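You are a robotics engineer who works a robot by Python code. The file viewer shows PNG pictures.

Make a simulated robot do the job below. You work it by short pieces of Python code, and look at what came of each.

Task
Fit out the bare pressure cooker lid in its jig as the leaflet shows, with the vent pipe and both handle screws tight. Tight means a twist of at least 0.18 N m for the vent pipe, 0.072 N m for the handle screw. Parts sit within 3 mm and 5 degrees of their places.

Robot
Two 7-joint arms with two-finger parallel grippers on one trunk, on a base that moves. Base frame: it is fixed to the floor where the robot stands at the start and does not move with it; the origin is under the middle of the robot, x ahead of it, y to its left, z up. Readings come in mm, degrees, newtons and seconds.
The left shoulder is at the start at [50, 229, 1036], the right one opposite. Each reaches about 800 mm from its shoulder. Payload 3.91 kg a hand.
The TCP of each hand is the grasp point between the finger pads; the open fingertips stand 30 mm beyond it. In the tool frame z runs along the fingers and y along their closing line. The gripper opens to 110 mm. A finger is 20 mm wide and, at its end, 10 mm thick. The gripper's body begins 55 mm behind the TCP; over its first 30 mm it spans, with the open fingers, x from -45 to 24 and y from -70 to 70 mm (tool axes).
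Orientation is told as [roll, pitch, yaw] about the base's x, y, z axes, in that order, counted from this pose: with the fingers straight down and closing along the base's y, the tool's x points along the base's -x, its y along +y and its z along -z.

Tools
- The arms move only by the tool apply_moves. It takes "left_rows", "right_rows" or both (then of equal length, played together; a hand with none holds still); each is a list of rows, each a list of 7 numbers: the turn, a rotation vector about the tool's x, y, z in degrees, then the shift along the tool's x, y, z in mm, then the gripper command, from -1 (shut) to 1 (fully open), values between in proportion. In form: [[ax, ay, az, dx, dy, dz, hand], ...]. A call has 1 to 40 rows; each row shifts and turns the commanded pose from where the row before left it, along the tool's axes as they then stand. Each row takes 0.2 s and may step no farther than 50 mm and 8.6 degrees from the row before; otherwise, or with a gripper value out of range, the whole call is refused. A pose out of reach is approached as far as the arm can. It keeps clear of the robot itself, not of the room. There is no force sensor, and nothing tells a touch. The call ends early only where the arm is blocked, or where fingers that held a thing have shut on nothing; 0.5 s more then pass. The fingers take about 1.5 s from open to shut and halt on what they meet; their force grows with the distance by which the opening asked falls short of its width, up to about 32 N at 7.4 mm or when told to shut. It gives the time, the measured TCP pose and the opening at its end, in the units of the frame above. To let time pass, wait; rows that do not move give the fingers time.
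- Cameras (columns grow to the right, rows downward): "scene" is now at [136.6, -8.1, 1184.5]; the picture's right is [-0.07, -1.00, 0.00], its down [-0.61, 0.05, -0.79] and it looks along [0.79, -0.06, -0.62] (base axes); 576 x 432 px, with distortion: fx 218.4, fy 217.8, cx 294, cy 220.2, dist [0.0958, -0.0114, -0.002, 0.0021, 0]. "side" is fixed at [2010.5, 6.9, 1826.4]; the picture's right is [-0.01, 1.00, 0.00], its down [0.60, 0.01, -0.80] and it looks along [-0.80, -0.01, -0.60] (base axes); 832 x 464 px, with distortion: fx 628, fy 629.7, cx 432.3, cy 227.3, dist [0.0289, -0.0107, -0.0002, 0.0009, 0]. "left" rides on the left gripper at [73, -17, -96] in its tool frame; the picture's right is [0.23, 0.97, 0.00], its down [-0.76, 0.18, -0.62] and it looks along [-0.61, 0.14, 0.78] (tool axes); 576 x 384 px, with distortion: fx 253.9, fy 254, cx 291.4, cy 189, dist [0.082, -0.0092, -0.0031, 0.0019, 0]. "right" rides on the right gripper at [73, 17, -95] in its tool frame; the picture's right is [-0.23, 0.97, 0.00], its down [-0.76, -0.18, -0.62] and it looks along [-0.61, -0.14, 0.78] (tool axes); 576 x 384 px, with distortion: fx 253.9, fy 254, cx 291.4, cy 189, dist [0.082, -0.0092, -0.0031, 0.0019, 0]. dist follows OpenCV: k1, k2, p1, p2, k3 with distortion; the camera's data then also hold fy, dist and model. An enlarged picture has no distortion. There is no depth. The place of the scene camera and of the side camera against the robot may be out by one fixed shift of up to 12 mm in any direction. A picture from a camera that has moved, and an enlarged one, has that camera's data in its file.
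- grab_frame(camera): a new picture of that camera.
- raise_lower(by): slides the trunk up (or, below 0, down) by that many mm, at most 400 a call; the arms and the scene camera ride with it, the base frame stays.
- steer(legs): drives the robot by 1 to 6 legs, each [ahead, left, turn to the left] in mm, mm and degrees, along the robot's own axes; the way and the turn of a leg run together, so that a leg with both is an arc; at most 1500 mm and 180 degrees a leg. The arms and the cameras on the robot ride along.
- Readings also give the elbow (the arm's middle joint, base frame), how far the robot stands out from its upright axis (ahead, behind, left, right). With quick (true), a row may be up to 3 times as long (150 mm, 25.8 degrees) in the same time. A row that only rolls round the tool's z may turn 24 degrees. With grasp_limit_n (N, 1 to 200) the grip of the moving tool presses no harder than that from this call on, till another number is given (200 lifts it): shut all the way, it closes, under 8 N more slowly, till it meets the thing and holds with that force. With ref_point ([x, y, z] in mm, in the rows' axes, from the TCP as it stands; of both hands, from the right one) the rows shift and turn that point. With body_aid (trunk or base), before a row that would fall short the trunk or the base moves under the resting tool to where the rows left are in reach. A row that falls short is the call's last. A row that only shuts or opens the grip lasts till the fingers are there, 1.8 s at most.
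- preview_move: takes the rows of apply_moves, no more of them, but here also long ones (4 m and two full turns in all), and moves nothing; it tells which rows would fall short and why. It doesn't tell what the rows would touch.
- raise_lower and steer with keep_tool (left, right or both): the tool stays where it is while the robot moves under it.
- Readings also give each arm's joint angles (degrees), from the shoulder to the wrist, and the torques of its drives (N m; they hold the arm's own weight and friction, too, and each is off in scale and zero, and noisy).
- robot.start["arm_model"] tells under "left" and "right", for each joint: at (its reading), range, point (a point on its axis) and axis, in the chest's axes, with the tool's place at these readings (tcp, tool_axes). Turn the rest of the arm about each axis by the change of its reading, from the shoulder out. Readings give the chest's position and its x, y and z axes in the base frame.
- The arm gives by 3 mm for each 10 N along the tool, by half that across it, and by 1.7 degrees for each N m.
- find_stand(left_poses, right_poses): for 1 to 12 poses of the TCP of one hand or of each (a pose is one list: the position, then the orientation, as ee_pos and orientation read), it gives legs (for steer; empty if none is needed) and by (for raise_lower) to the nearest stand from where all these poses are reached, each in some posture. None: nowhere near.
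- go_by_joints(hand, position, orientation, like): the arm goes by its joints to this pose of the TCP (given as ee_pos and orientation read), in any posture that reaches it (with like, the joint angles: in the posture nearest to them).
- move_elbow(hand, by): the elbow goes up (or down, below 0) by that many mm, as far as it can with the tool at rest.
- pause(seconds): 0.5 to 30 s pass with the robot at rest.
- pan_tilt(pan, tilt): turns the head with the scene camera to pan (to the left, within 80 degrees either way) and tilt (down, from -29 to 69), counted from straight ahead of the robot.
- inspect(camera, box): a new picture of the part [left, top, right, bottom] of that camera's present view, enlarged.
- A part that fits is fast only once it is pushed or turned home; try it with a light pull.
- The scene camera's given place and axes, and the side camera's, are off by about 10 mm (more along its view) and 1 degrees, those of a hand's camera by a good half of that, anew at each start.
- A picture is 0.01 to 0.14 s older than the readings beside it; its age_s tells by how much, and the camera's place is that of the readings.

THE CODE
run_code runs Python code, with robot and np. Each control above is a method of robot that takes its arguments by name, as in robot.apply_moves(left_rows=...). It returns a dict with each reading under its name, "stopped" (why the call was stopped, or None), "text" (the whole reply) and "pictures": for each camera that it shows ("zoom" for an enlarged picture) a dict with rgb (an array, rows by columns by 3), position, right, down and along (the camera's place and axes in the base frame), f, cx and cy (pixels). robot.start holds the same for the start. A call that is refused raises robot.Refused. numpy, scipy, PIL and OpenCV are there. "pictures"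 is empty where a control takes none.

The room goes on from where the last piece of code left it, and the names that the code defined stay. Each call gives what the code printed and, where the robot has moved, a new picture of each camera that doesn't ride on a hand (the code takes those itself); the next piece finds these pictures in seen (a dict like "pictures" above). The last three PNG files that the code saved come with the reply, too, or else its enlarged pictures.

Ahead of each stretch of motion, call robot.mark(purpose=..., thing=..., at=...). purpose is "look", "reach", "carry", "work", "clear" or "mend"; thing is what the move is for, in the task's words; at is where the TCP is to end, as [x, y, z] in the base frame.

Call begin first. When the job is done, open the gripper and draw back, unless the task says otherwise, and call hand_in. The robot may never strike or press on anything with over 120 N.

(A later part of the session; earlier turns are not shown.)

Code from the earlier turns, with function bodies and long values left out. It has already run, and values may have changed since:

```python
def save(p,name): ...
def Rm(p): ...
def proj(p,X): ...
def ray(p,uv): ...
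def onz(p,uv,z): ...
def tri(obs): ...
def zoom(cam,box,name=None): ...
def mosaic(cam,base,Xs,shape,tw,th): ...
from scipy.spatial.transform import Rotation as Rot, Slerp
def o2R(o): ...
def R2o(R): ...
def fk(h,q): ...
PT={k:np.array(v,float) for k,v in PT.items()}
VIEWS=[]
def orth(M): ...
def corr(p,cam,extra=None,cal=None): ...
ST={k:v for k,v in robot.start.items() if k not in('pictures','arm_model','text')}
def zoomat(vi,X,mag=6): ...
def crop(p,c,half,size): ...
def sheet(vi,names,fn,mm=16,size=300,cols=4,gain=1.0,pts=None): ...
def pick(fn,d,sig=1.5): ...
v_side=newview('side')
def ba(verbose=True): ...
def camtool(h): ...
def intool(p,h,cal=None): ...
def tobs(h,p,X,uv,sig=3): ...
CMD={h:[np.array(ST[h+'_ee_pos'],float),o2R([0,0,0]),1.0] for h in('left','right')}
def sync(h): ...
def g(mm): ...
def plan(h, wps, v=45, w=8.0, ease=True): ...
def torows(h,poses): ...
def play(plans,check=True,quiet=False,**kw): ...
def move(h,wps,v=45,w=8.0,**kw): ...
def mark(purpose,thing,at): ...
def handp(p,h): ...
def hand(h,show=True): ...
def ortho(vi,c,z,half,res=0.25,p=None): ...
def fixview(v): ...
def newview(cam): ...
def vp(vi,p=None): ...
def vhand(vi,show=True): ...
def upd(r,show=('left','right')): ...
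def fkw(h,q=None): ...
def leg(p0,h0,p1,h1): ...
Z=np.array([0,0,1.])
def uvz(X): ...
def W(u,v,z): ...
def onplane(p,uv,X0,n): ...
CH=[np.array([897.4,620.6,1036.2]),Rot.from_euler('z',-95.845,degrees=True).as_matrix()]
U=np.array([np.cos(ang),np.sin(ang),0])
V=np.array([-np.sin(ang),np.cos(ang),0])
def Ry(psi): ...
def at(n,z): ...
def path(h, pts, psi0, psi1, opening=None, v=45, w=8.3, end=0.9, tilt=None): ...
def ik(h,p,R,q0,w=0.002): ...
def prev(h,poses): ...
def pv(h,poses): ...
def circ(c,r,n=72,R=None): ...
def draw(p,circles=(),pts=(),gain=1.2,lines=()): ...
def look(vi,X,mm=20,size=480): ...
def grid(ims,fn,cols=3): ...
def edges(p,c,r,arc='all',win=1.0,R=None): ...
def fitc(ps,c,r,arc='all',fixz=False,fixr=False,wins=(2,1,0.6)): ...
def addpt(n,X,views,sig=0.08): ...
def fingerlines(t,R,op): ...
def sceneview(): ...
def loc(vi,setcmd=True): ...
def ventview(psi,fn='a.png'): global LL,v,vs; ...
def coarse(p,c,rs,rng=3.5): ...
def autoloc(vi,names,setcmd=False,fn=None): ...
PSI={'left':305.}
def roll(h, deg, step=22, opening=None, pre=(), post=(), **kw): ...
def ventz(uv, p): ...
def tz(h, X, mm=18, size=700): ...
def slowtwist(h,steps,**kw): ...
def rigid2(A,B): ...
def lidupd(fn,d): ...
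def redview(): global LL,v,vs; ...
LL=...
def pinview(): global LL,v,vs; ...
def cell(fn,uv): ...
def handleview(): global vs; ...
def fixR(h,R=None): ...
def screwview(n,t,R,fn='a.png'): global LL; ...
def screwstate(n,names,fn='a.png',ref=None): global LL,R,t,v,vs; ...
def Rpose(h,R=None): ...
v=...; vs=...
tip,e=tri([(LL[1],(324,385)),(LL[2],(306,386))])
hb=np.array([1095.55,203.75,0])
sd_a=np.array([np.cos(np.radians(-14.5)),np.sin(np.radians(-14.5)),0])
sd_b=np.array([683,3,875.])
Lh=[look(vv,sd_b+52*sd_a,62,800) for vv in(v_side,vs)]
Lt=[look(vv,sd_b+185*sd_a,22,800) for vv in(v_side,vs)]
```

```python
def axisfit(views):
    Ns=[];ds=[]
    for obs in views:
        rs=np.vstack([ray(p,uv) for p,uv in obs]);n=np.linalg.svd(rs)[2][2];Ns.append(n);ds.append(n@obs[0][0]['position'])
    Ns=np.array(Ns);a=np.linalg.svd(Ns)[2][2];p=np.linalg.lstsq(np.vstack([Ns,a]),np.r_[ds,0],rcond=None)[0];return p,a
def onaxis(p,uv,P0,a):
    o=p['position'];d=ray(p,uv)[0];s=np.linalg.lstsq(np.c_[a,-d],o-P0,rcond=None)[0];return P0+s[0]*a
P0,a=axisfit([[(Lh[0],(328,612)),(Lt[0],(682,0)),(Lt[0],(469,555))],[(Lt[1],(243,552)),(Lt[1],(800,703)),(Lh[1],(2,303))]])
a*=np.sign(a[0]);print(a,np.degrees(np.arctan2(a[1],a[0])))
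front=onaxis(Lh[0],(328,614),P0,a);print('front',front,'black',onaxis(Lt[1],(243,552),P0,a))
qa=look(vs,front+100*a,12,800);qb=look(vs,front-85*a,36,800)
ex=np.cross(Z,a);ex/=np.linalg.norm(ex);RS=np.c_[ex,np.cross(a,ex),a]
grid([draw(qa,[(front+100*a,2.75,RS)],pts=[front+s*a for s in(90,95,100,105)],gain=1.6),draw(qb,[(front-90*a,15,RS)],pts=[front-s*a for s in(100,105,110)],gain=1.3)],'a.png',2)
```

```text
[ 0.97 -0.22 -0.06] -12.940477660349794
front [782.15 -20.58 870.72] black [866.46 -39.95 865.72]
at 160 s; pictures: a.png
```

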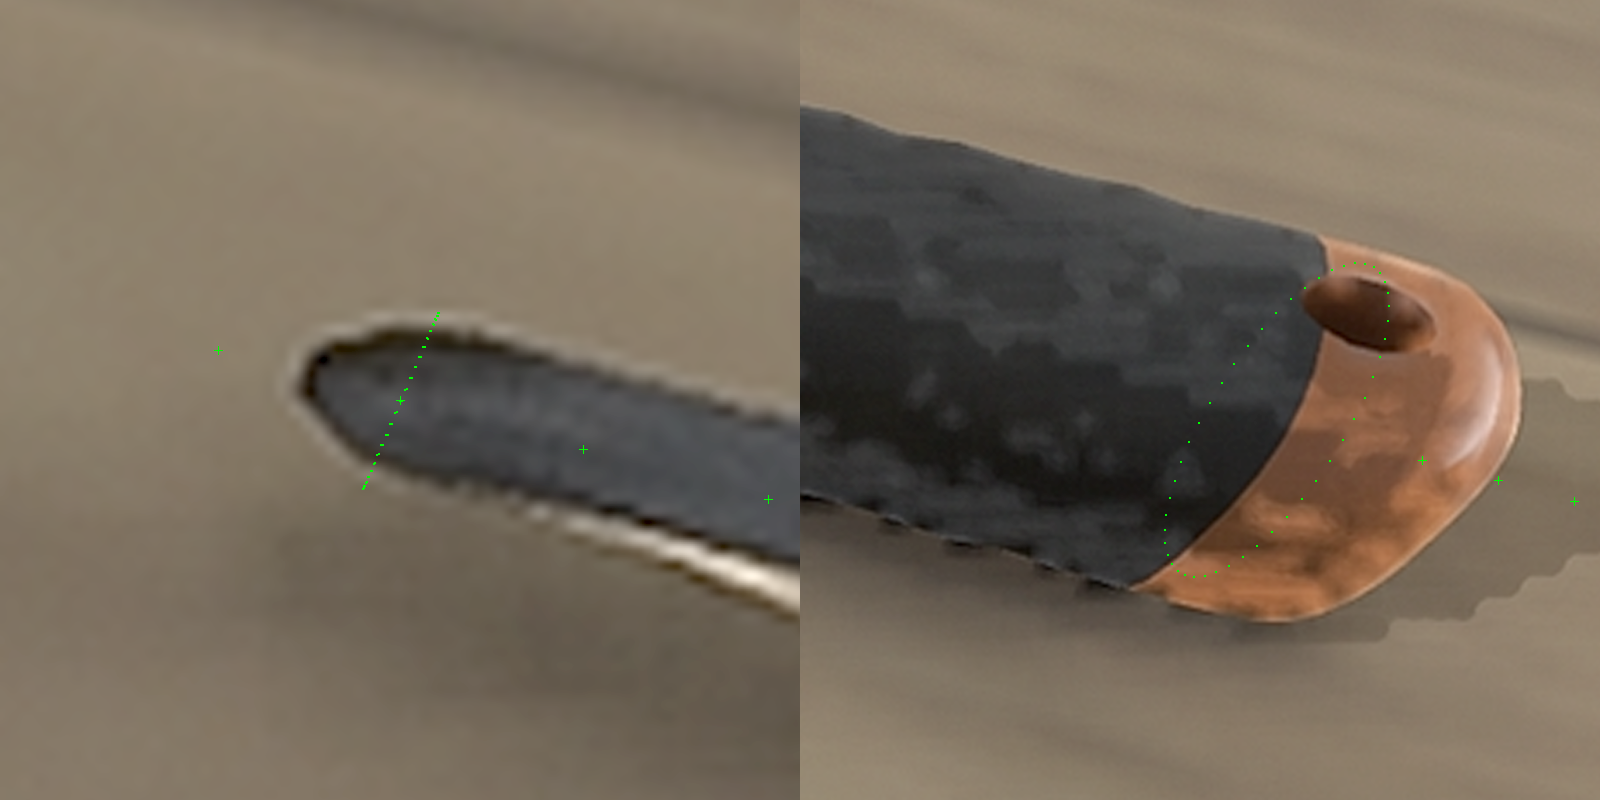

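```python
SD0={'front':front.copy(),'a':a.copy()}
def Rxz(x,z):
    x=np.array(x,float);x/=np.linalg.norm(x);z=np.array(z,float);z=z-x*(x@z);z/=np.linalg.norm(z);return np.c_[x,np.cross(z,x),z]
Rp=Rxz(a,-Z);Pp=front-17*a-20*Rp[:,2];print(Pp,uvz(Pp),R2o(Rp))
beta=10;fw=-V*np.cos(np.radians(beta))+U*np.sin(np.radians(beta))
Rh=Rxz(-Z,fw);AX=W(900,210,1085);Ph=AX-20*fw
keep=CH[0].copy()
for up in(0,100):
    CH[0]=keep+up*Z;print('trunk',up)
    q,e=ik('right',Pp,Rp,np.array([90,10,-90,40,-80,90,-60.]));print(q,e)
    sl=Slerp([0,1],Rot.from_matrix([Rp,Rh]))
    for s in np.linspace(0,1,6):
        q,e=ik('right',(Pp+80*Z)*(1-s)+Ph*s,sl(s).as_matrix(),q);print('  ',q,round(e,2))
    print('left',ik('left',AX+57*Z,Ry(280),np.array([130,10,-100,70,-60,90,140.])),ik('left',AX+125*Z,Ry(280),np.array([130,10,-100,70,-60,90,140.])))
    print('left',ik('left',at('H1',1106),Ry(280),np.array([130,40,-100,100,-60,90,140.])))
CH[0]=keep
print(prev('right',[(Pp+60*Z,Rp),(Pp,Rp)]))
```

```text
[766.73 -17.04 891.66] [764.76  57.54 891.66] [  0.    -3.3  167.06]
trunk 0
[ 95.09  -2.06 -95.72  15.63 -85.96  94.68 -65.48] 0.0007620520389094024
   [101.36  -5.88 -81.15   7.52 -99.45 101.08 -70.01] 4.52
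   [ 102.05   11.09  -84.6    58.19 -106.33  101.62  -55.86] 0.0
   [ 105.92   15.69  -89.32   83.27 -116.99   99.94  -54.81] 0.0
   [ 110.67   17.71  -94.79  101.94 -129.43   97.95  -57.22] 0.0
   [ 115.93   19.06 -101.02  116.45 -143.67   94.36  -62.1 ] 0.0
   [ 121.43   21.11 -107.72  127.03 -159.73   87.26  -69.02] 0.0
left (array([ 128.25,   -2.78, -101.9 ,   42.96,  -53.62,  108.8 ,  148.1 ]), np.float64(0.0002021680384530579)) (array([ 137.42,  -17.32, -147.  ,   17.21,  -12.16,  115.  ,  129.97]), np.float64(5.690964304244783))
left (array([ 137.43,   42.52, -104.19,   97.3 ,  -53.35,  104.2 ,  155.33]), np.float64(4.5200523112097294e-05))
trunk 100
[ 85.58  -3.28 -97.13  13.14 -87.35  85.47 -66.22] 0.001182161236983111
   [ 93.35  -0.79 -96.    18.26 -86.19  92.74 -64.05] 0.0
   [  99.85   13.27 -100.91   64.6   -99.65   87.16  -48.14] 0.0
   [ 105.7    15.29 -106.55   87.88 -115.1    86.58  -42.75] 0.0
   [ 111.15   14.07 -112.93  104.98 -131.43   88.5   -40.75] 0.0
   [ 116.65   11.18 -120.55  117.81 -148.51   90.9   -41.77] 0.0
   [ 126.88    4.16 -132.61  126.95 -164.     90.37  -39.92] 0.0
left (array([ 122.95,    4.7 , -106.08,   64.04,  -55.13,   93.84,  156.07]), np.float64(4.635790806405928e-05)) (array([ 126.78,    0.53, -103.15,   51.56,  -53.47,  103.52,  151.4 ]), np.float64(0.0001196536527942488))
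left (array([ 129.84,   47.51, -108.61,  110.28,  -61.54,   92.3 ,  159.22]), np.float64(6.297246215935276e-05))
right hand would fall short: row 1 (row 1: the arm is stretched; short by 7.0 mm and 0.0 degrees; another posture of the arm reaches the last pose; with body_aid the robot looks for a place from which the rows are in reach)
at 160 s; pictures: scene, side
```

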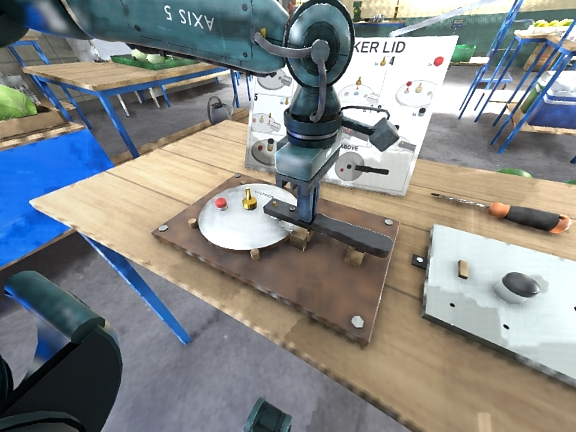

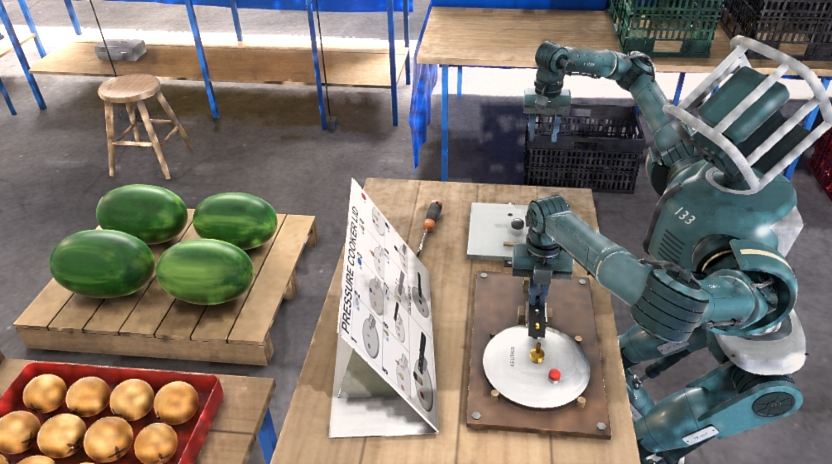

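```python
mark('work','handle screw',at(hb,956))
move('left',[(at(hb,955.7),Ry(82),None),(at(hb,955.7),Ry(76),None)],w=8.55);PSI['left']=76
mark('clear','handle screw',at(hb,1060))
move('left',[(at(hb,957),None,None),(None,None,20),(at(hb,985),None,None,15)],quiet=True)
s0=robot.grab_frame(camera='scene')['pictures']['scene']
r=upd(robot.raise_lower(by=80),())
mark('reach','screwdriver',Pp)
r=upd(robot.steer(legs=[[25,0,0]]),());print(r['text'])
vs=sceneview();s1=VIEWS[vs]['p'];sh=s1['position']-s0['position'];print(sh,np.degrees(Rot.from_matrix(Rm(s1).T@Rm(s0)).as_rotvec()))
PT['S1']=np.array([1125.1,200.2,932]);PT['S2']=np.array([1095.5,203.6,933])
sheet(vs,['b1','b2','b3','b4','tray_fr','tray_nr','tray_fl','S1','S2','ptop','vtop'],'s.png',size=300,cols=6,mm=12)
sheet(v_side,['S1','S2','ptop','vtop'],'s2.png',size=360,cols=4,mm=10,gain=1.2)
```

```text
left t 160.3 [1096.4  202.2  956.7] [ -0.1   0.1 -19.5] open 8.0 d_cmd [ 0.85 -1.55  1.  ] fk-cmd [-0.79  0.14  1.26] 
   q [ 128.1   42.7 -114.5  113.7  -63.8   82.2  -40.5] tau [ 7.89 -2.25  3.6  -2.84  0.08  0.07 -0.02] elbow [1366.4  327.3 1177.6]
clock: 164.5
left_ee_pos: [1092.9, 177.9, 1065.5]
left_orientation: [-0.1, 0.1, -19.5]
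left_opening: 20.2
left_joint angles: [131.4, 42.1, -113.8, 111.4, -60.2, 85.0, -42.0]
left_joint torques: [8.93, -2.48, 3.79, -3.56, 0.04, -0.03, 0.01]
left_elbow: [1361.8, 309.5, 1272.1]
right_ee_pos: [588.2, 248.0, 1119.8]
right_orientation: [0.0, 0.1, 174.4]
right_opening: 46.1
right_joint angles: [138.0, 67.8, -111.1, 106.7, -66.0, 107.6, -50.8]
right_joint torques: [7.91, -6.23, 4.25, -1.64, 0.0, -0.14, 0.06]
right_elbow: [444.6, 493.4, 1210.7]
trunk travel left (down, up): [-336.0, 167.0]
robot x, y, heading: [964.9, 585.2, -96.0]
stands out: [455.0, 295.0, 491.0, 576.0]
chest position: [968.1, 588.2, 1116.3]
chest axes: [[-0.1018, -0.9948, 0.0003], [0.9948, -0.1018, 0.0], [0.0, 0.0003, 1.0]]
head pan, tilt: [28.0, 42.0]
[ -2.4 -24.1  79.6] [-0.02  0.   -0.  ]
at 164 s; pictures: scene, side, s.png, s2.png
```

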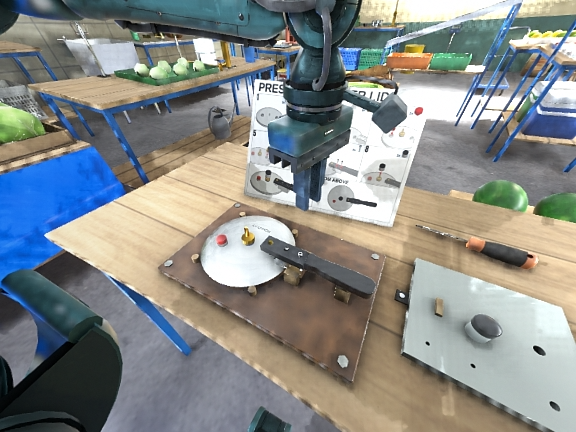

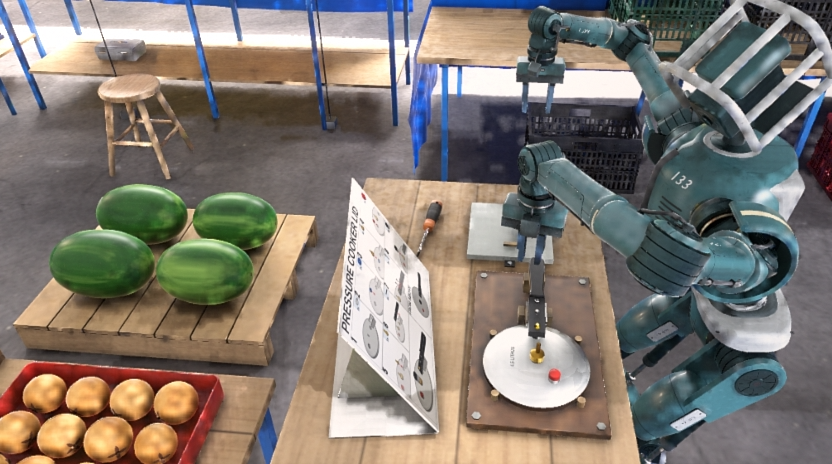

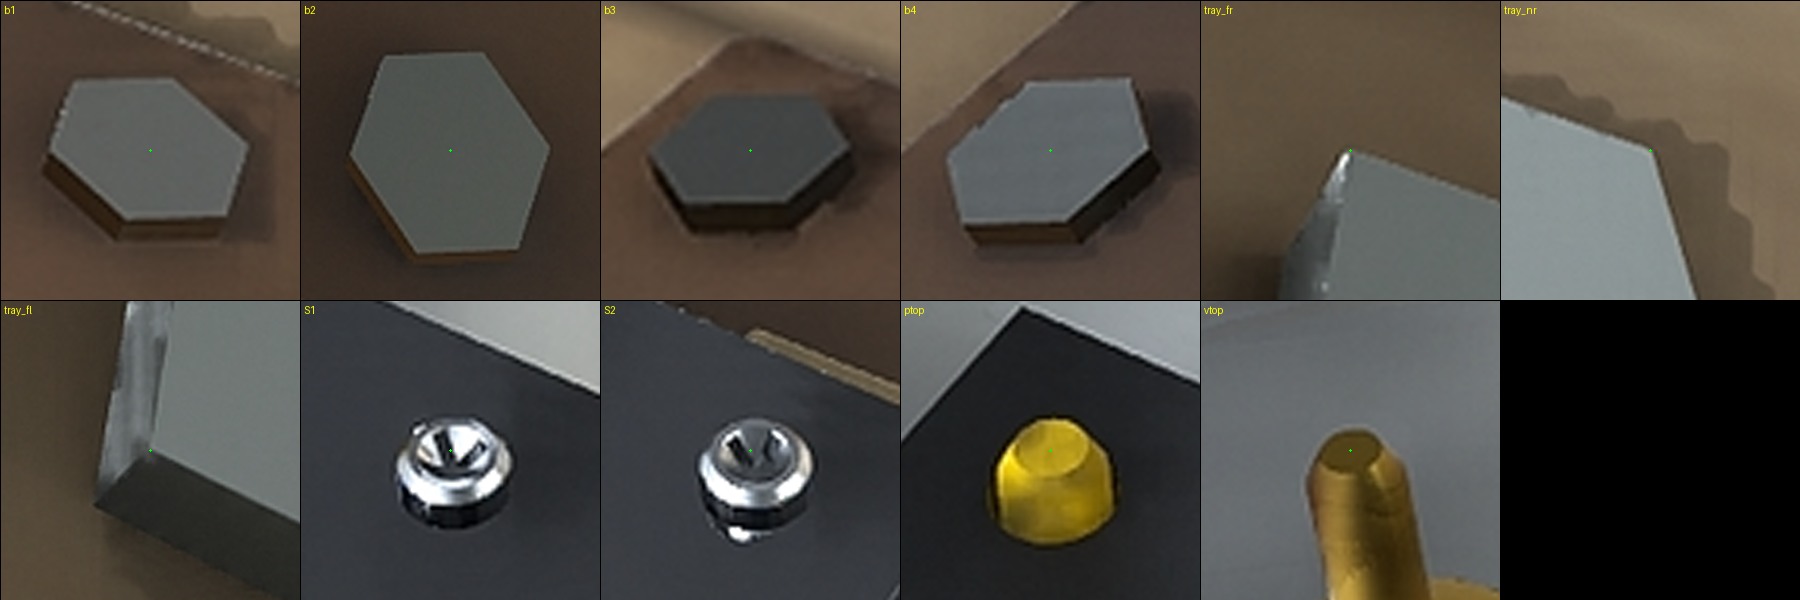

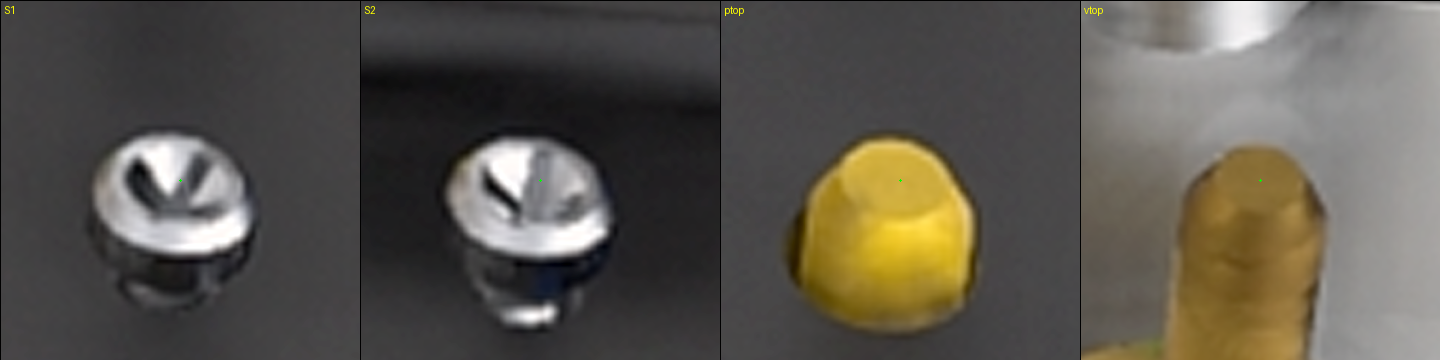

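```python
pick('s.png',{'b1':(148.5,147.5),'b2':(450,152),'b3':(750.5,149),'b4':(1047,151),'tray_fr':(1349,149),'tray_nr':(1652,150),'tray_fl':(150,450)});loc(vs);SCREF=vs
sh=np.array([-2.4,-24.1,80]);CH[0]=CH[0]+sh
for h in CMD: CMD[h][0]=CMD[h][0]+sh
for n,a_,b_ in[('S1',(456,449),(172,176)),('S2',(757,449),(531,182)),('ptop',(1053,448),(893,179)),('vtop',(1351,452),(1259,179))]:
    PT[n],e=tri([cell('s.png',a_),cell('s2.png',b_)]);print(n,PT[n],e)
CMD['right'][0]=(CMD['right'][0]+fkw('right')[0]+np.array(ST['right_ee_pos']))/3
def pathR(h,pts,R1,opening=None,v=45,w=8.3,start=0.0,end=0.9):
    P=np.array([CMD[h][0]]+[np.array(p,float) for p in pts])
    d=np.r_[0,np.cumsum(np.linalg.norm(np.diff(P,axis=0),axis=1))];L=d[-1]
    ss=np.linspace(0,L,2001);spd=np.minimum(v,np.minimum(np.sqrt(36+2*9*ss),np.sqrt(25+2*7*(L-ss))))
    tt=np.r_[0,np.cumsum(np.diff(ss)/spd[1:])];R_=CMD[h][1];rv=Rot.from_matrix(R_.T@R1).as_rotvec()
    n=int(np.ceil(max(tt[-1],np.degrees(np.linalg.norm(rv))/w/(end-start))));out=[]
    for i in range(1,n+1):
        s=np.interp(i/n*tt[-1],tt,ss);f=np.clip((i/n-start)/(end-start),0,1)
        out.append((np.array([np.interp(s,d,P[:,k]) for k in range(3)]),R_@Rot.from_rotvec(rv*f).as_matrix(),CMD[h][2] if opening is None else g(opening)))
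    return out
mark('reach','screwdriver',Pp)
play({'right':pathR('right',[Pp+65*Z+12*V,Pp+35*Z,Pp+0.5*Z],Rp,44,end=0.7),'left':path('left',[W(1030,250,1230)],76,120,48)});PSI['left']=120
v=newview('right');save(VIEWS[v]['p'],'b.png');vs=sceneview()
grid([draw(look(vv,front-17*a,40,600),lines=fingerlines(Pp+0.5*Z,Rp,45.2)) for vv in(v,v_side,vs)],'a.png')
```

```text
e [ 0.1  -0.16  0.44 -0.01 -0.04  0.01] res [ 0.61  0.94 -0.34 -0.71 -1.14  0.17  0.5  -0.37  0.6   0.08 -0.14 -0.31
 -0.05  0.2 ]
S1 [1124.64  199.82  931.87] [0.01, 0.01]
S2 [1095.09  203.09  932.58] [0.13, 0.13]
ptop [1160.6   195.69  931.04] [0.02, 0.02]
vtop [1218.18  189.88  941.93] [0.0, 0.0]
right t 167.7 [766.3 -17.9 891.9] [  0.1  -3.2 166.8] open 43.0 d_cmd [-0.43 -0.86 -0.26] fk-cmd [0.87 0.82 1.12] 
   q [  95.2    8.7 -114.4   42.   -71.2   80.2  -52.3] tau [16.34 -1.01  2.6  -1.54 -0.09 -0.19  0.04] elbow [ 670.9  259.2 1136.6]
left t 167.7 [1048.8  147.4 1229.5] [ 0.1  0.2 24.4] open 48.1 d_cmd [-0.62 -1.34 -0.5 ] fk-cmd [-0.35  0.1   1.55] 
   q [ 143.    24.2 -112.7   78.5  -44.1  102.1  -10.2] tau [ 9.16 -0.15  2.97 -4.93  0.04 -0.02  0.  ] elbow [1278.3  324.2 1343. ]
at 168 s; pictures: scene, side, b.png, a.png
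```

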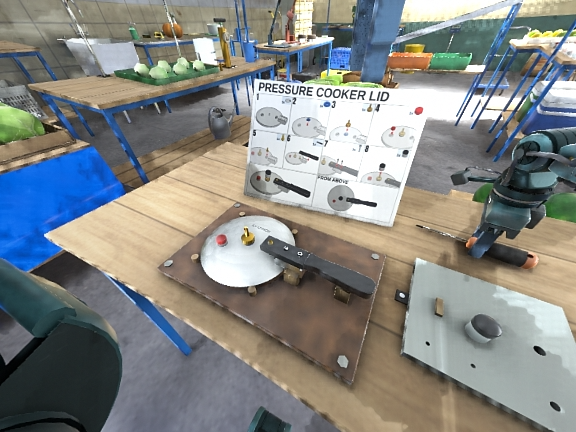

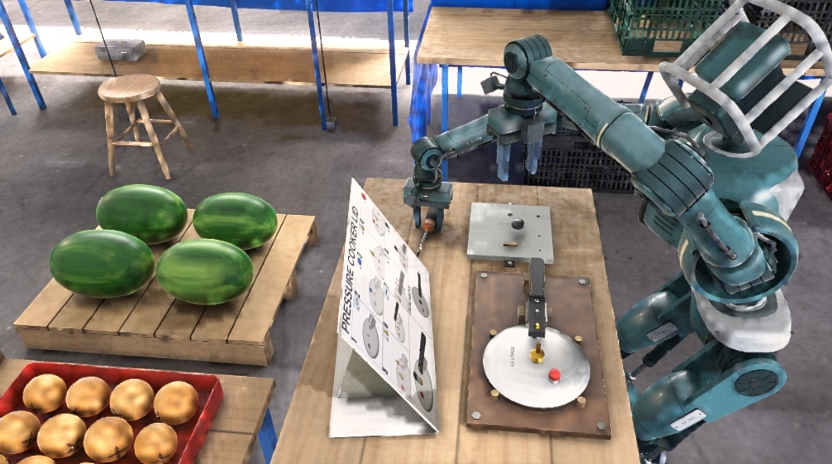

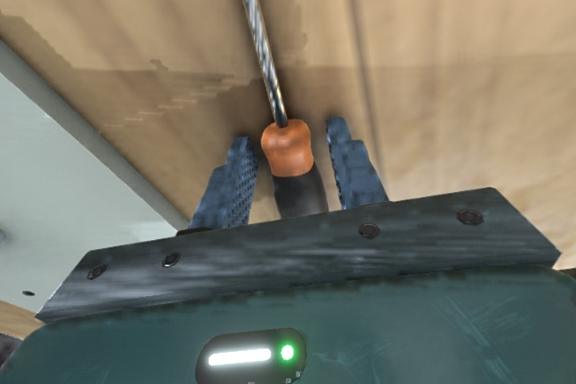

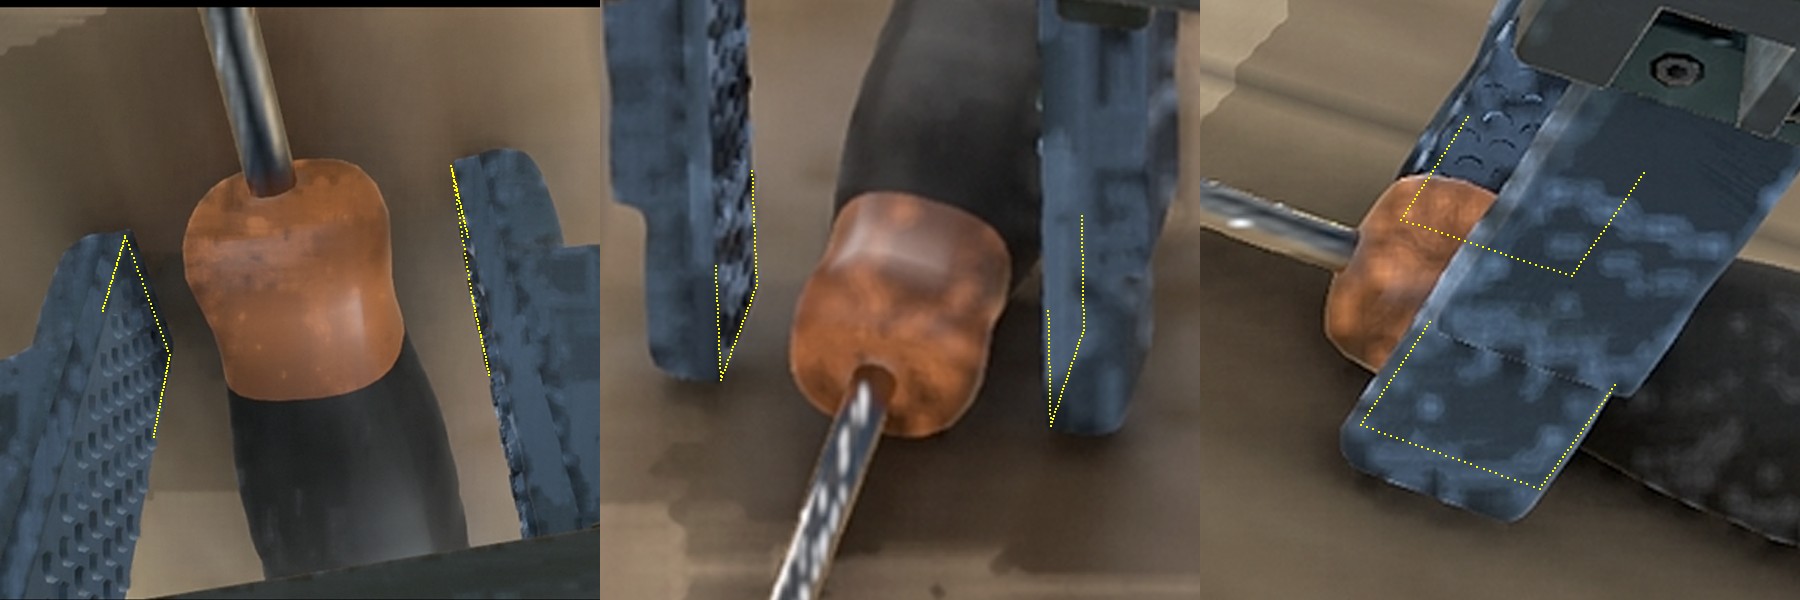

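```python
beta=30;fw=-V*np.cos(np.radians(beta))+U*np.sin(np.radians(beta))
Rh=Rxz(-Z,fw);AX=W(900,200,1085);Ph=AX-20.5*fw
PICK=(CMD['right'][0].copy(),CMD['right'][1].copy())
move('right',[(None,None,0)],grasp_limit_n=200)
A=tz('right',[10,0,20],30,600)
ps=pathR('right',[Pp+30*Z,Pp+120*Z+45*V+15*U,Ph],Rh,start=0.14,end=1.0)
for p,R_,_ in ps: print(uvz(p+R_@[119.7,0,20.5]),uvz(p+R_@[90,17,-95]))
print(pv('right',ps))
grid([draw(A,lines=[([17,0,20.5],[50,0,20.5])])],'a.png')
```

```text
right t 168.5 [767.5 -17.9 894.3] [  0.1  -3.  166.9] open 26.5 d_cmd [ 0.77 -0.86  2.14] fk-cmd [1.31 0.83 2.26] 
   q [  95.3    8.7 -114.3   42.1  -71.3   80.3  -52.2] tau [15.66 -0.8   2.44 -1.76 -0.07 -0.09  0.04] elbow [ 673.2  257.7 1137. ]
[882.1   42.37 869.65] [857.12  28.46 986.67]
[882.1   42.37 877.34] [857.12  28.46 994.36]
[882.06  44.22 886.76] [ 858.71   31.87 1004.29]
[882.14  56.19 893.31] [ 866.49   52.24 1012.68]
[882.36  71.54 900.97] [ 873.61   76.83 1020.99]
[881.82  87.27 910.62] [ 879.02  102.44 1030.09]
[880.6  103.22 922.43] [ 882.68  128.72 1040.14]
[878.76 119.21 936.41] [ 884.54  155.25 1051.21]
[882.   136.85 945.25] [ 890.22  183.44 1056.04]
[890.69 155.91 948.1 ] [ 900.06  212.83 1053.86]
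[897.83 172.58 950.6 ] [ 907.01  239.4  1050.41]
[903.12 186.38 952.61] [ 910.8   262.47 1045.69]
[906.74 197.31 954.28] [ 911.62  281.83 1039.98]
[908.87 205.41 955.73] [ 909.72  297.35 1033.56]
[909.69 210.74 957.08] [ 905.35  308.95 1026.71]
[909.36 213.4  958.45] [ 898.8   316.58 1019.72]
[908.07 213.51 959.9 ] [ 890.37  320.26 1012.82]
[905.99 211.2  961.51] [ 880.38  320.06 1006.28]
[903.25 206.64 963.3 ] [ 869.14  316.09 1000.27]
[900.  200.  965.3] [856.97 308.53 995.  ]
right hand would fall short: row 19, 20 (row 19: joint 3, 5 at its end (1 is at the shoulder); short by 4.0 mm and 8.0 degrees; another posture of the arm reaches the last pose; with body_aid the robot looks for a place from which the rows are in reach)
at 169 s; pictures: scene, side, a.png
```

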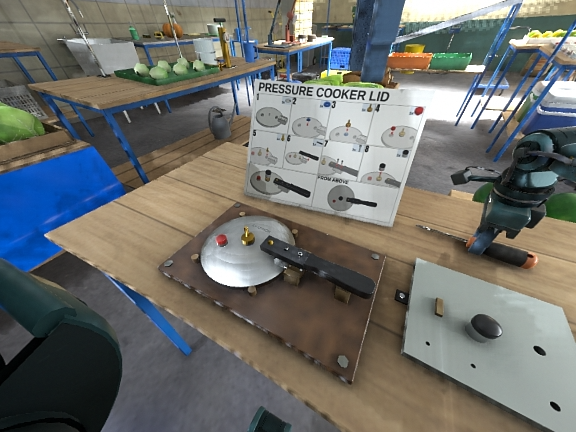

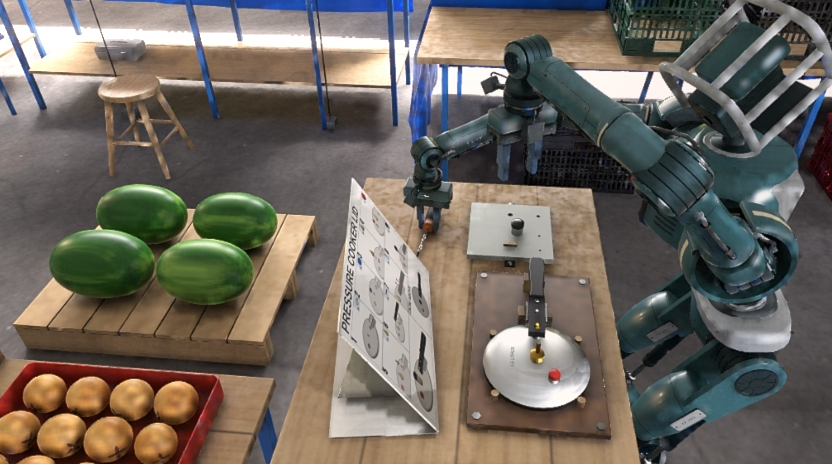

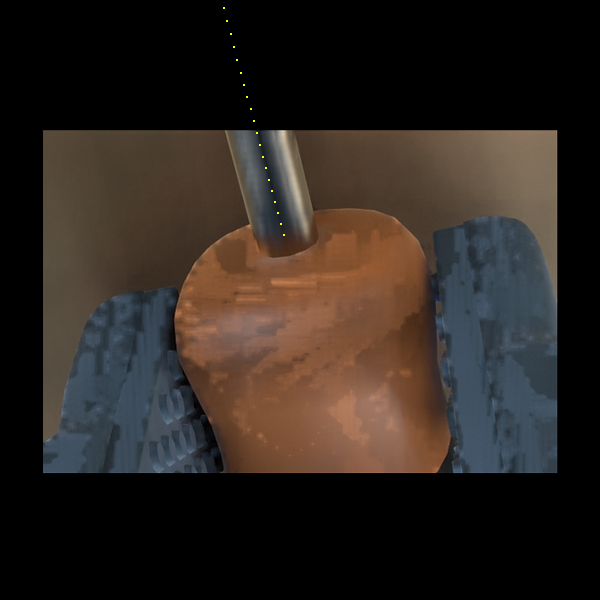

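```python
for beta,ax in[(30,(900,200,1130)),(30,(880,170,1110)),(15,(900,170,1110)),(45,(900,200,1120)),(30,(900,170,1150)),(0,(880,170,1110))]:
    fw=-V*np.cos(np.radians(beta))+U*np.sin(np.radians(beta))
    Rh=Rxz(-Z,fw);AX=W(*ax);Ph=AX-20.5*fw
    ps=pathR('right',[Pp+30*Z,Pp+120*Z+45*V+15*U,Ph],Rh,start=0.14,end=1.0)
    print(beta,ax,pv('right',ps)[:140],ik('left',AX+125*Z,Ry(beta+90),np.array(ST['left_joint angles'])))
```

```text
30 (900, 200, 1130) right hand would fall short: row 19, 20 (row 19: joint 5 at its end (1 is at the shoulder); short by 4.0 mm and 6.0 degrees; another posture (array([ 134.65,   -5.6 , -111.14,   38.42,  -42.97,  110.42,  -15.53]), np.float64(0.0003352196122779555))
30 (880, 170, 1110) right hand would fall short: row 18, 19, 20 (row 18: joint 5 at its end (1 is at the shoulder); short by 3.0 mm and 4.0 degrees; another pos (array([ 127.66,  -16.51, -113.89,   17.58,  -45.87,  114.44,  -23.68]), np.float64(0.0015430332932440866))
15 (900, 170, 1110) every row is in reach (array([ 129.48,   -9.61, -111.87,   28.69,  -46.62,  111.38,  -35.74]), np.float64(0.0006560933248566747))
45 (900, 200, 1120) right hand would fall short: row 19, 20 (row 19: joint 5 at its end (1 is at the shoulder); short by 5.0 mm and 4.0 degrees; another posture (array([ 135.2 ,   -4.46, -113.13,   42.08,  -41.13,  107.8 ,    0.18]), np.float64(0.0002524638228823928))
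30 (900, 170, 1150) right hand would fall short: row 19, 20 (row 19: joint 5 at its end (1 is at the shoulder); short by 3.0 mm and 4.0 degrees; another posture (array([ 133.47,  -18.26, -147.  ,   13.07,  -14.19,  115.  ,  -31.15]), np.float64(6.282306261020542))
0 (880, 170, 1110) every row is in reach (array([ 127.41,  -16.39, -112.24,   17.61,  -47.51,  114.62,  -53.47]), np.float64(0.0017425954279192046))
at 169 s; pictures: scene, side
```

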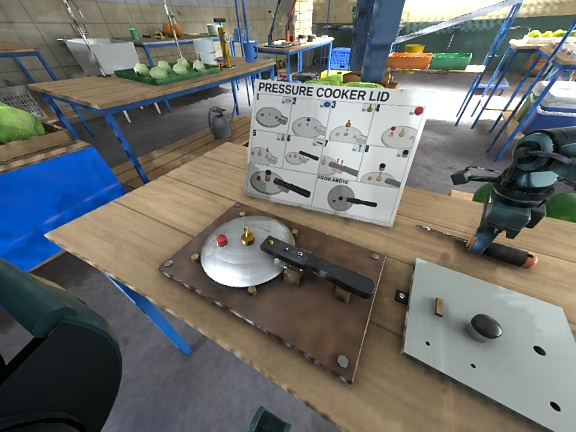

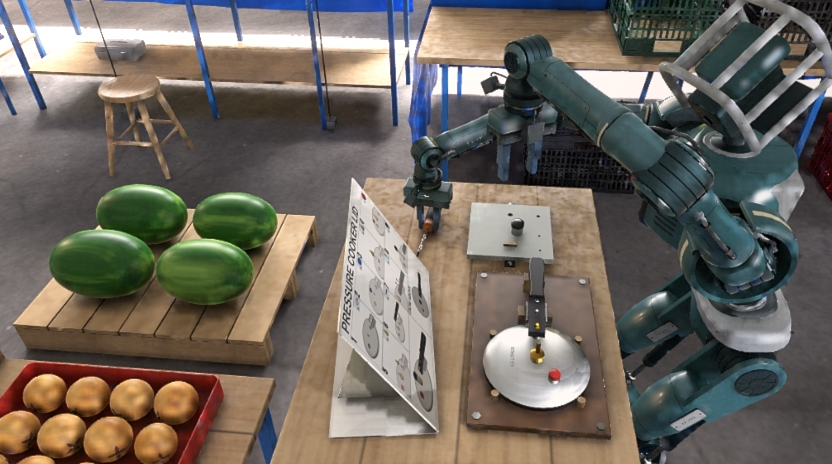

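```python
beta=3;fw=-V*np.cos(np.radians(beta))+U*np.sin(np.radians(beta))
Rh=Rxz(-Z,fw);AX=W(900,185,1110);Ph=AX-20.5*fw
ps=pathR('right',[Pp+30*Z,Pp+120*Z+45*V+15*U,Ph],Rh,start=0.14,end=1.0)
print([round(float((p+R_@[119.7,0,20.5])[2])) for p,R_,_ in ps])
mark('carry','screwdriver',Ph)
play({'right':ps})
vs=sceneview();vl=newview('left');save(VIEWS[vl]['p'],'b.png')
L1=[look(vv,AX-30*Z,22,500) for vv in(v_side,vs,vl)];L2=[look(vv,AX-110*Z,16,500) for vv in(v_side,vs,vl)]
grid([draw(q,lines=[(AX-17*Z,AX-119.7*Z)]) for q in L1+L2],'a.png')
```

```text
[871, 880, 889, 895, 904, 916, 931, 943, 950, 956, 962, 967, 972, 976, 980, 984, 987, 990]
right t 172.6 [ 914.9  116.9 1110.8] [  32.9  -89.9 -125.4] open 26.5 d_cmd [ 0.26 -0.26  0.8 ] fk-cmd [0.94 1.42 1.12] 
   q [ 143.7   -5.5 -133.6  124.9 -144.1   83.2  -32.2] tau [ 9.72  3.04  1.3  -3.16 -0.5   0.82  0.  ] elbow [ 760.3  367.2 1355.2]
at 173 s; pictures: scene, side, b.png, a.png
```

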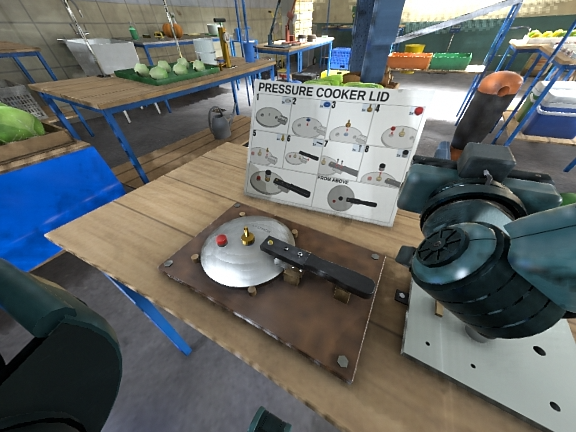

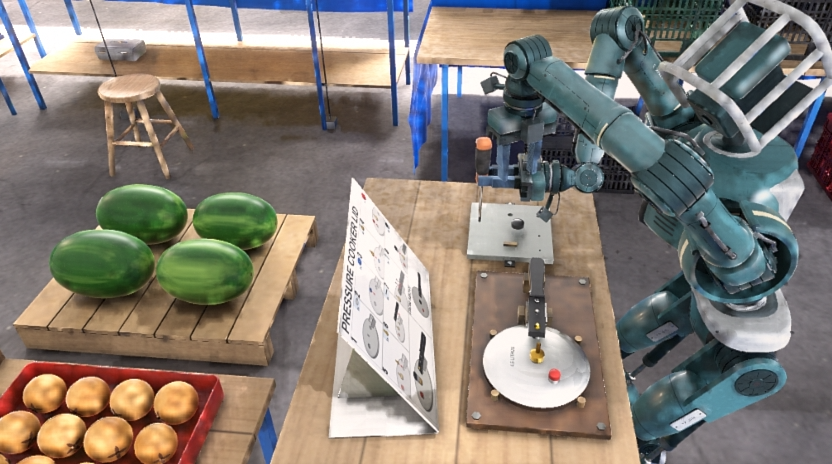

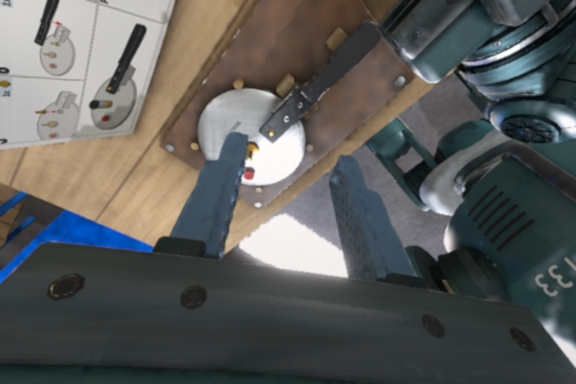

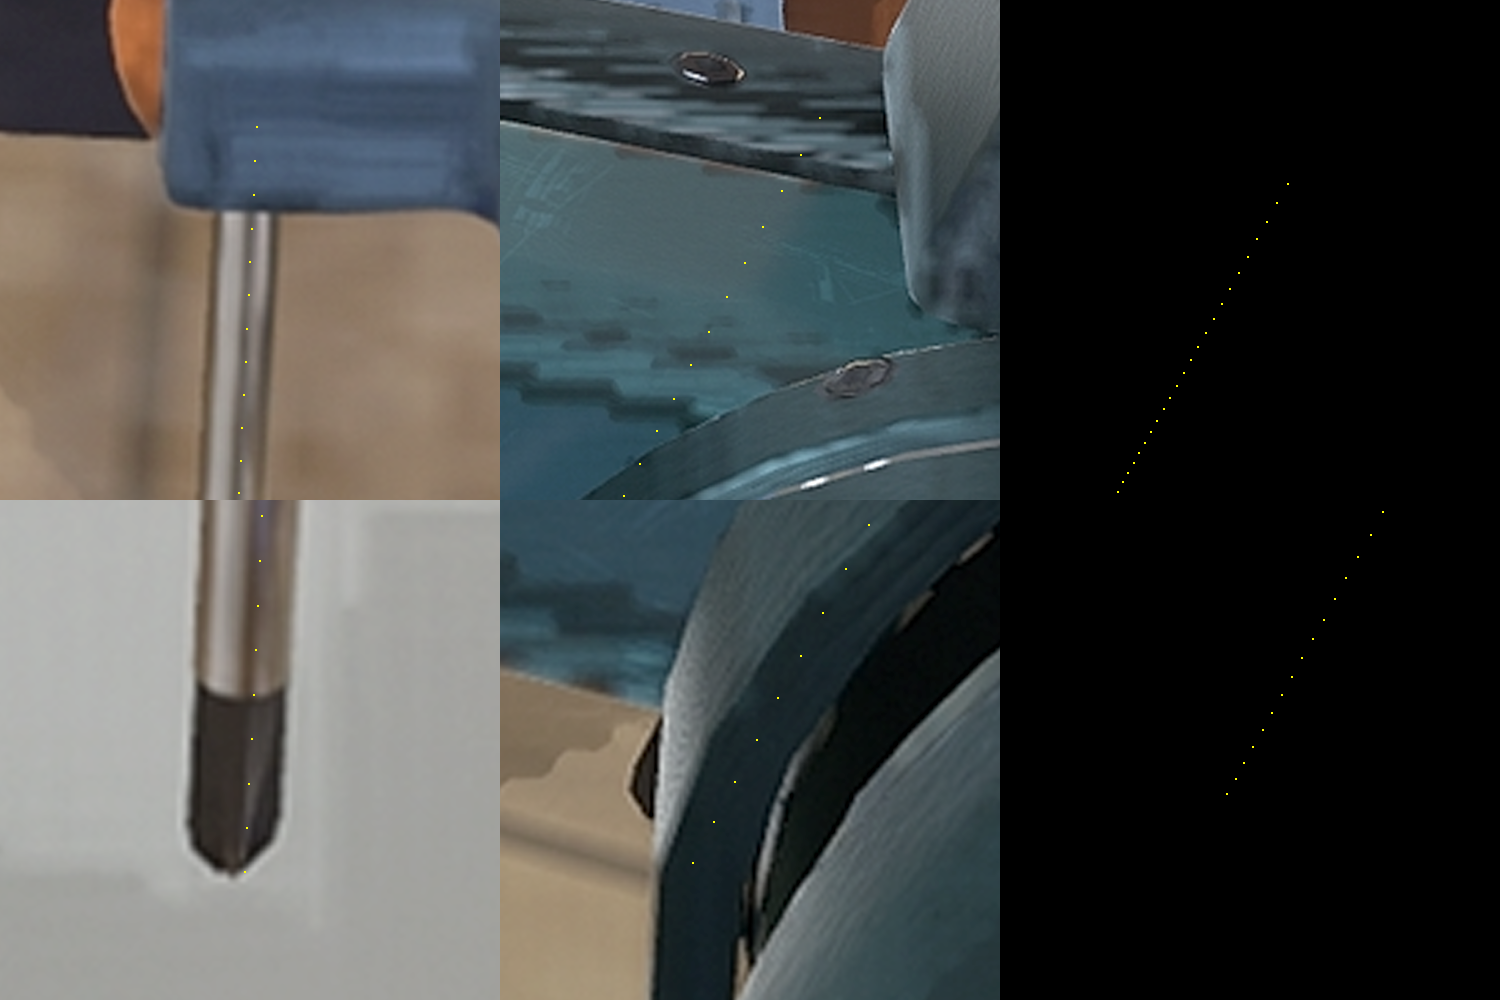

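```python
qb=look(vs,AX+55*Z,45,700);qr=intool(robot.grab_frame(camera='right')['pictures']['right'],'right')
def sq(c,hw,R=Rh): 
    P=[c+hw*(i*R[:,1]+j*R[:,2]) for i,j in((1,1),(1,-1),(-1,-1),(-1,1))];return [(P[i],P[(i+1)%4]) for i in range(4)]
hole=AX+71*Z-15*fw
grid([draw(qb,pts=[hole],lines=sq(AX+68*Z,15)),draw(tz('right',[62,0,20.5],20,700),lines=[([17,0,20.5],[90,0,20.5])])],'c.png')
AXm=AX-0.5*V
mark('reach','screwdriver',AXm+57*Z)
play({'left':path('left',[AXm+130*Z+15*U+6*V,AXm+112*Z,AXm+57*Z],120,93,46)});PSI['left']=93
vs=sceneview();vl=newview('left');save(VIEWS[vl]['p'],'b.png')
t,R=vhand(vl)
T1=tz('left',[0,0,110],22,600);T2=tz('left',[0,0,168],16,600);T3=look(v_side,AX+50*Z,50,600);T4=look(vs,AX+50*Z,50,600)
grid([draw(T1,lines=[([0,0,74],[0,0,176.7])]),draw(T2,lines=[([0,0,74],[0,0,176.7])]),draw(T3,lines=fingerlines(*CMD['left'][:2],47.2)),draw(T4,pts=[hole],lines=fingerlines(*CMD['left'][:2],47.2))],'a.png',2)
```

```text
Traceback (most recent call last):
  File "code82", line 6, in <module>
    grid([draw(qb,pts=[hole],lines=sq(AX+68*Z,15)),draw(tz('right',[62,0,20.5],20,700),lines=[([17,0,20.5],[90,0,20.5])])],'c.png')
                                                        ~~^^^^^^^^^^^^^^^^^^^^^^^^^^^^
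  File "code45", line 4, in tz
    base=intool(S[h],h);u=proj(base,X)[0];z=intool(zoom(h,[u[0]-48,u[1]-32,u[0]+48,u[1]+32]),h)
                                                   ~~~~^^^^^^^^^^^^^^^^^^^^^^^^^^^^^^^^^^^^^
  File "code2", line 32, in zoom
    r=robot.inspect(camera=cam,box=[float(b) for b in box]); p=r['pictures']['zoom']
Refused: -14.24754630131747 is not a number from 0 to 384
at 173 s; pictures: 837_zoom.png
```

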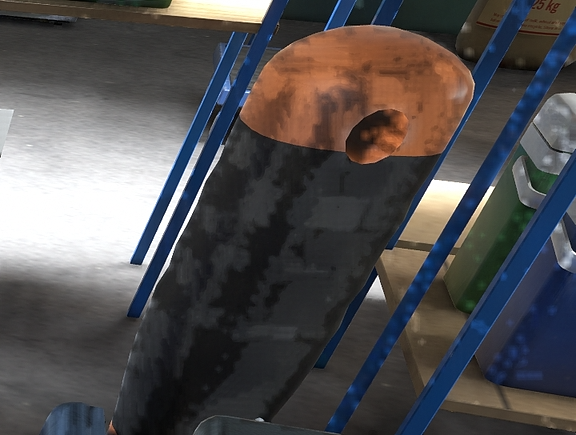

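```python
grid([draw(qb,pts=[hole],lines=sq(AX+68*Z,15)),draw(tz('right',[52,0,20.5],20,700),lines=[([17,0,20.5],[90,0,20.5])])],'c.png')
AXm=AX-0.5*V
mark('reach','screwdriver',AXm+57*Z)
play({'left':path('left',[AXm+130*Z+15*U+6*V,AXm+118*Z,AXm+57*Z],120,93,46)});PSI['left']=93
vs=sceneview();vl=newview('left');save(VIEWS[vl]['p'],'b.png')
t,R=vhand(vl)
T1=tz('left',[0,0,110],22,600);T2=tz('left',[0,0,168],16,600);T3=look(v_side,AX+50*Z,50,600);T4=look(vs,AX+50*Z,50,600)
grid([draw(T1,lines=[([0,0,74],[0,0,176.7])]),draw(T2,lines=[([0,0,74],[0,0,176.7])]),draw(T3,lines=fingerlines(*CMD['left'][:2],47.2)),draw(T4,pts=[hole],lines=fingerlines(*CMD['left'][:2],47.2))],'a.png',2)
```

```text
left t 175.0 [ 912.4   94.4 1166.9] [ 0.   0.2 -2.4] open 45.0 d_cmd [-1.27 -1.78 -0.1 ] fk-cmd [-1.87  0.22  0.98] 
   q [ 127.9    1.  -109.1   55.4  -49.    98.3  -35.7] tau [11.53  3.06  2.63 -4.9   0.06  0.03  0.02] elbow [1154.3  267.6 1299.4]
left seen at [ 912.29   94.14 1166.68] [ 0.19  0.23 -2.47] d_cmd [-1.37 -2.04 -0.32]
at 175 s; pictures: scene, side, c.png, b.png, a.png
```

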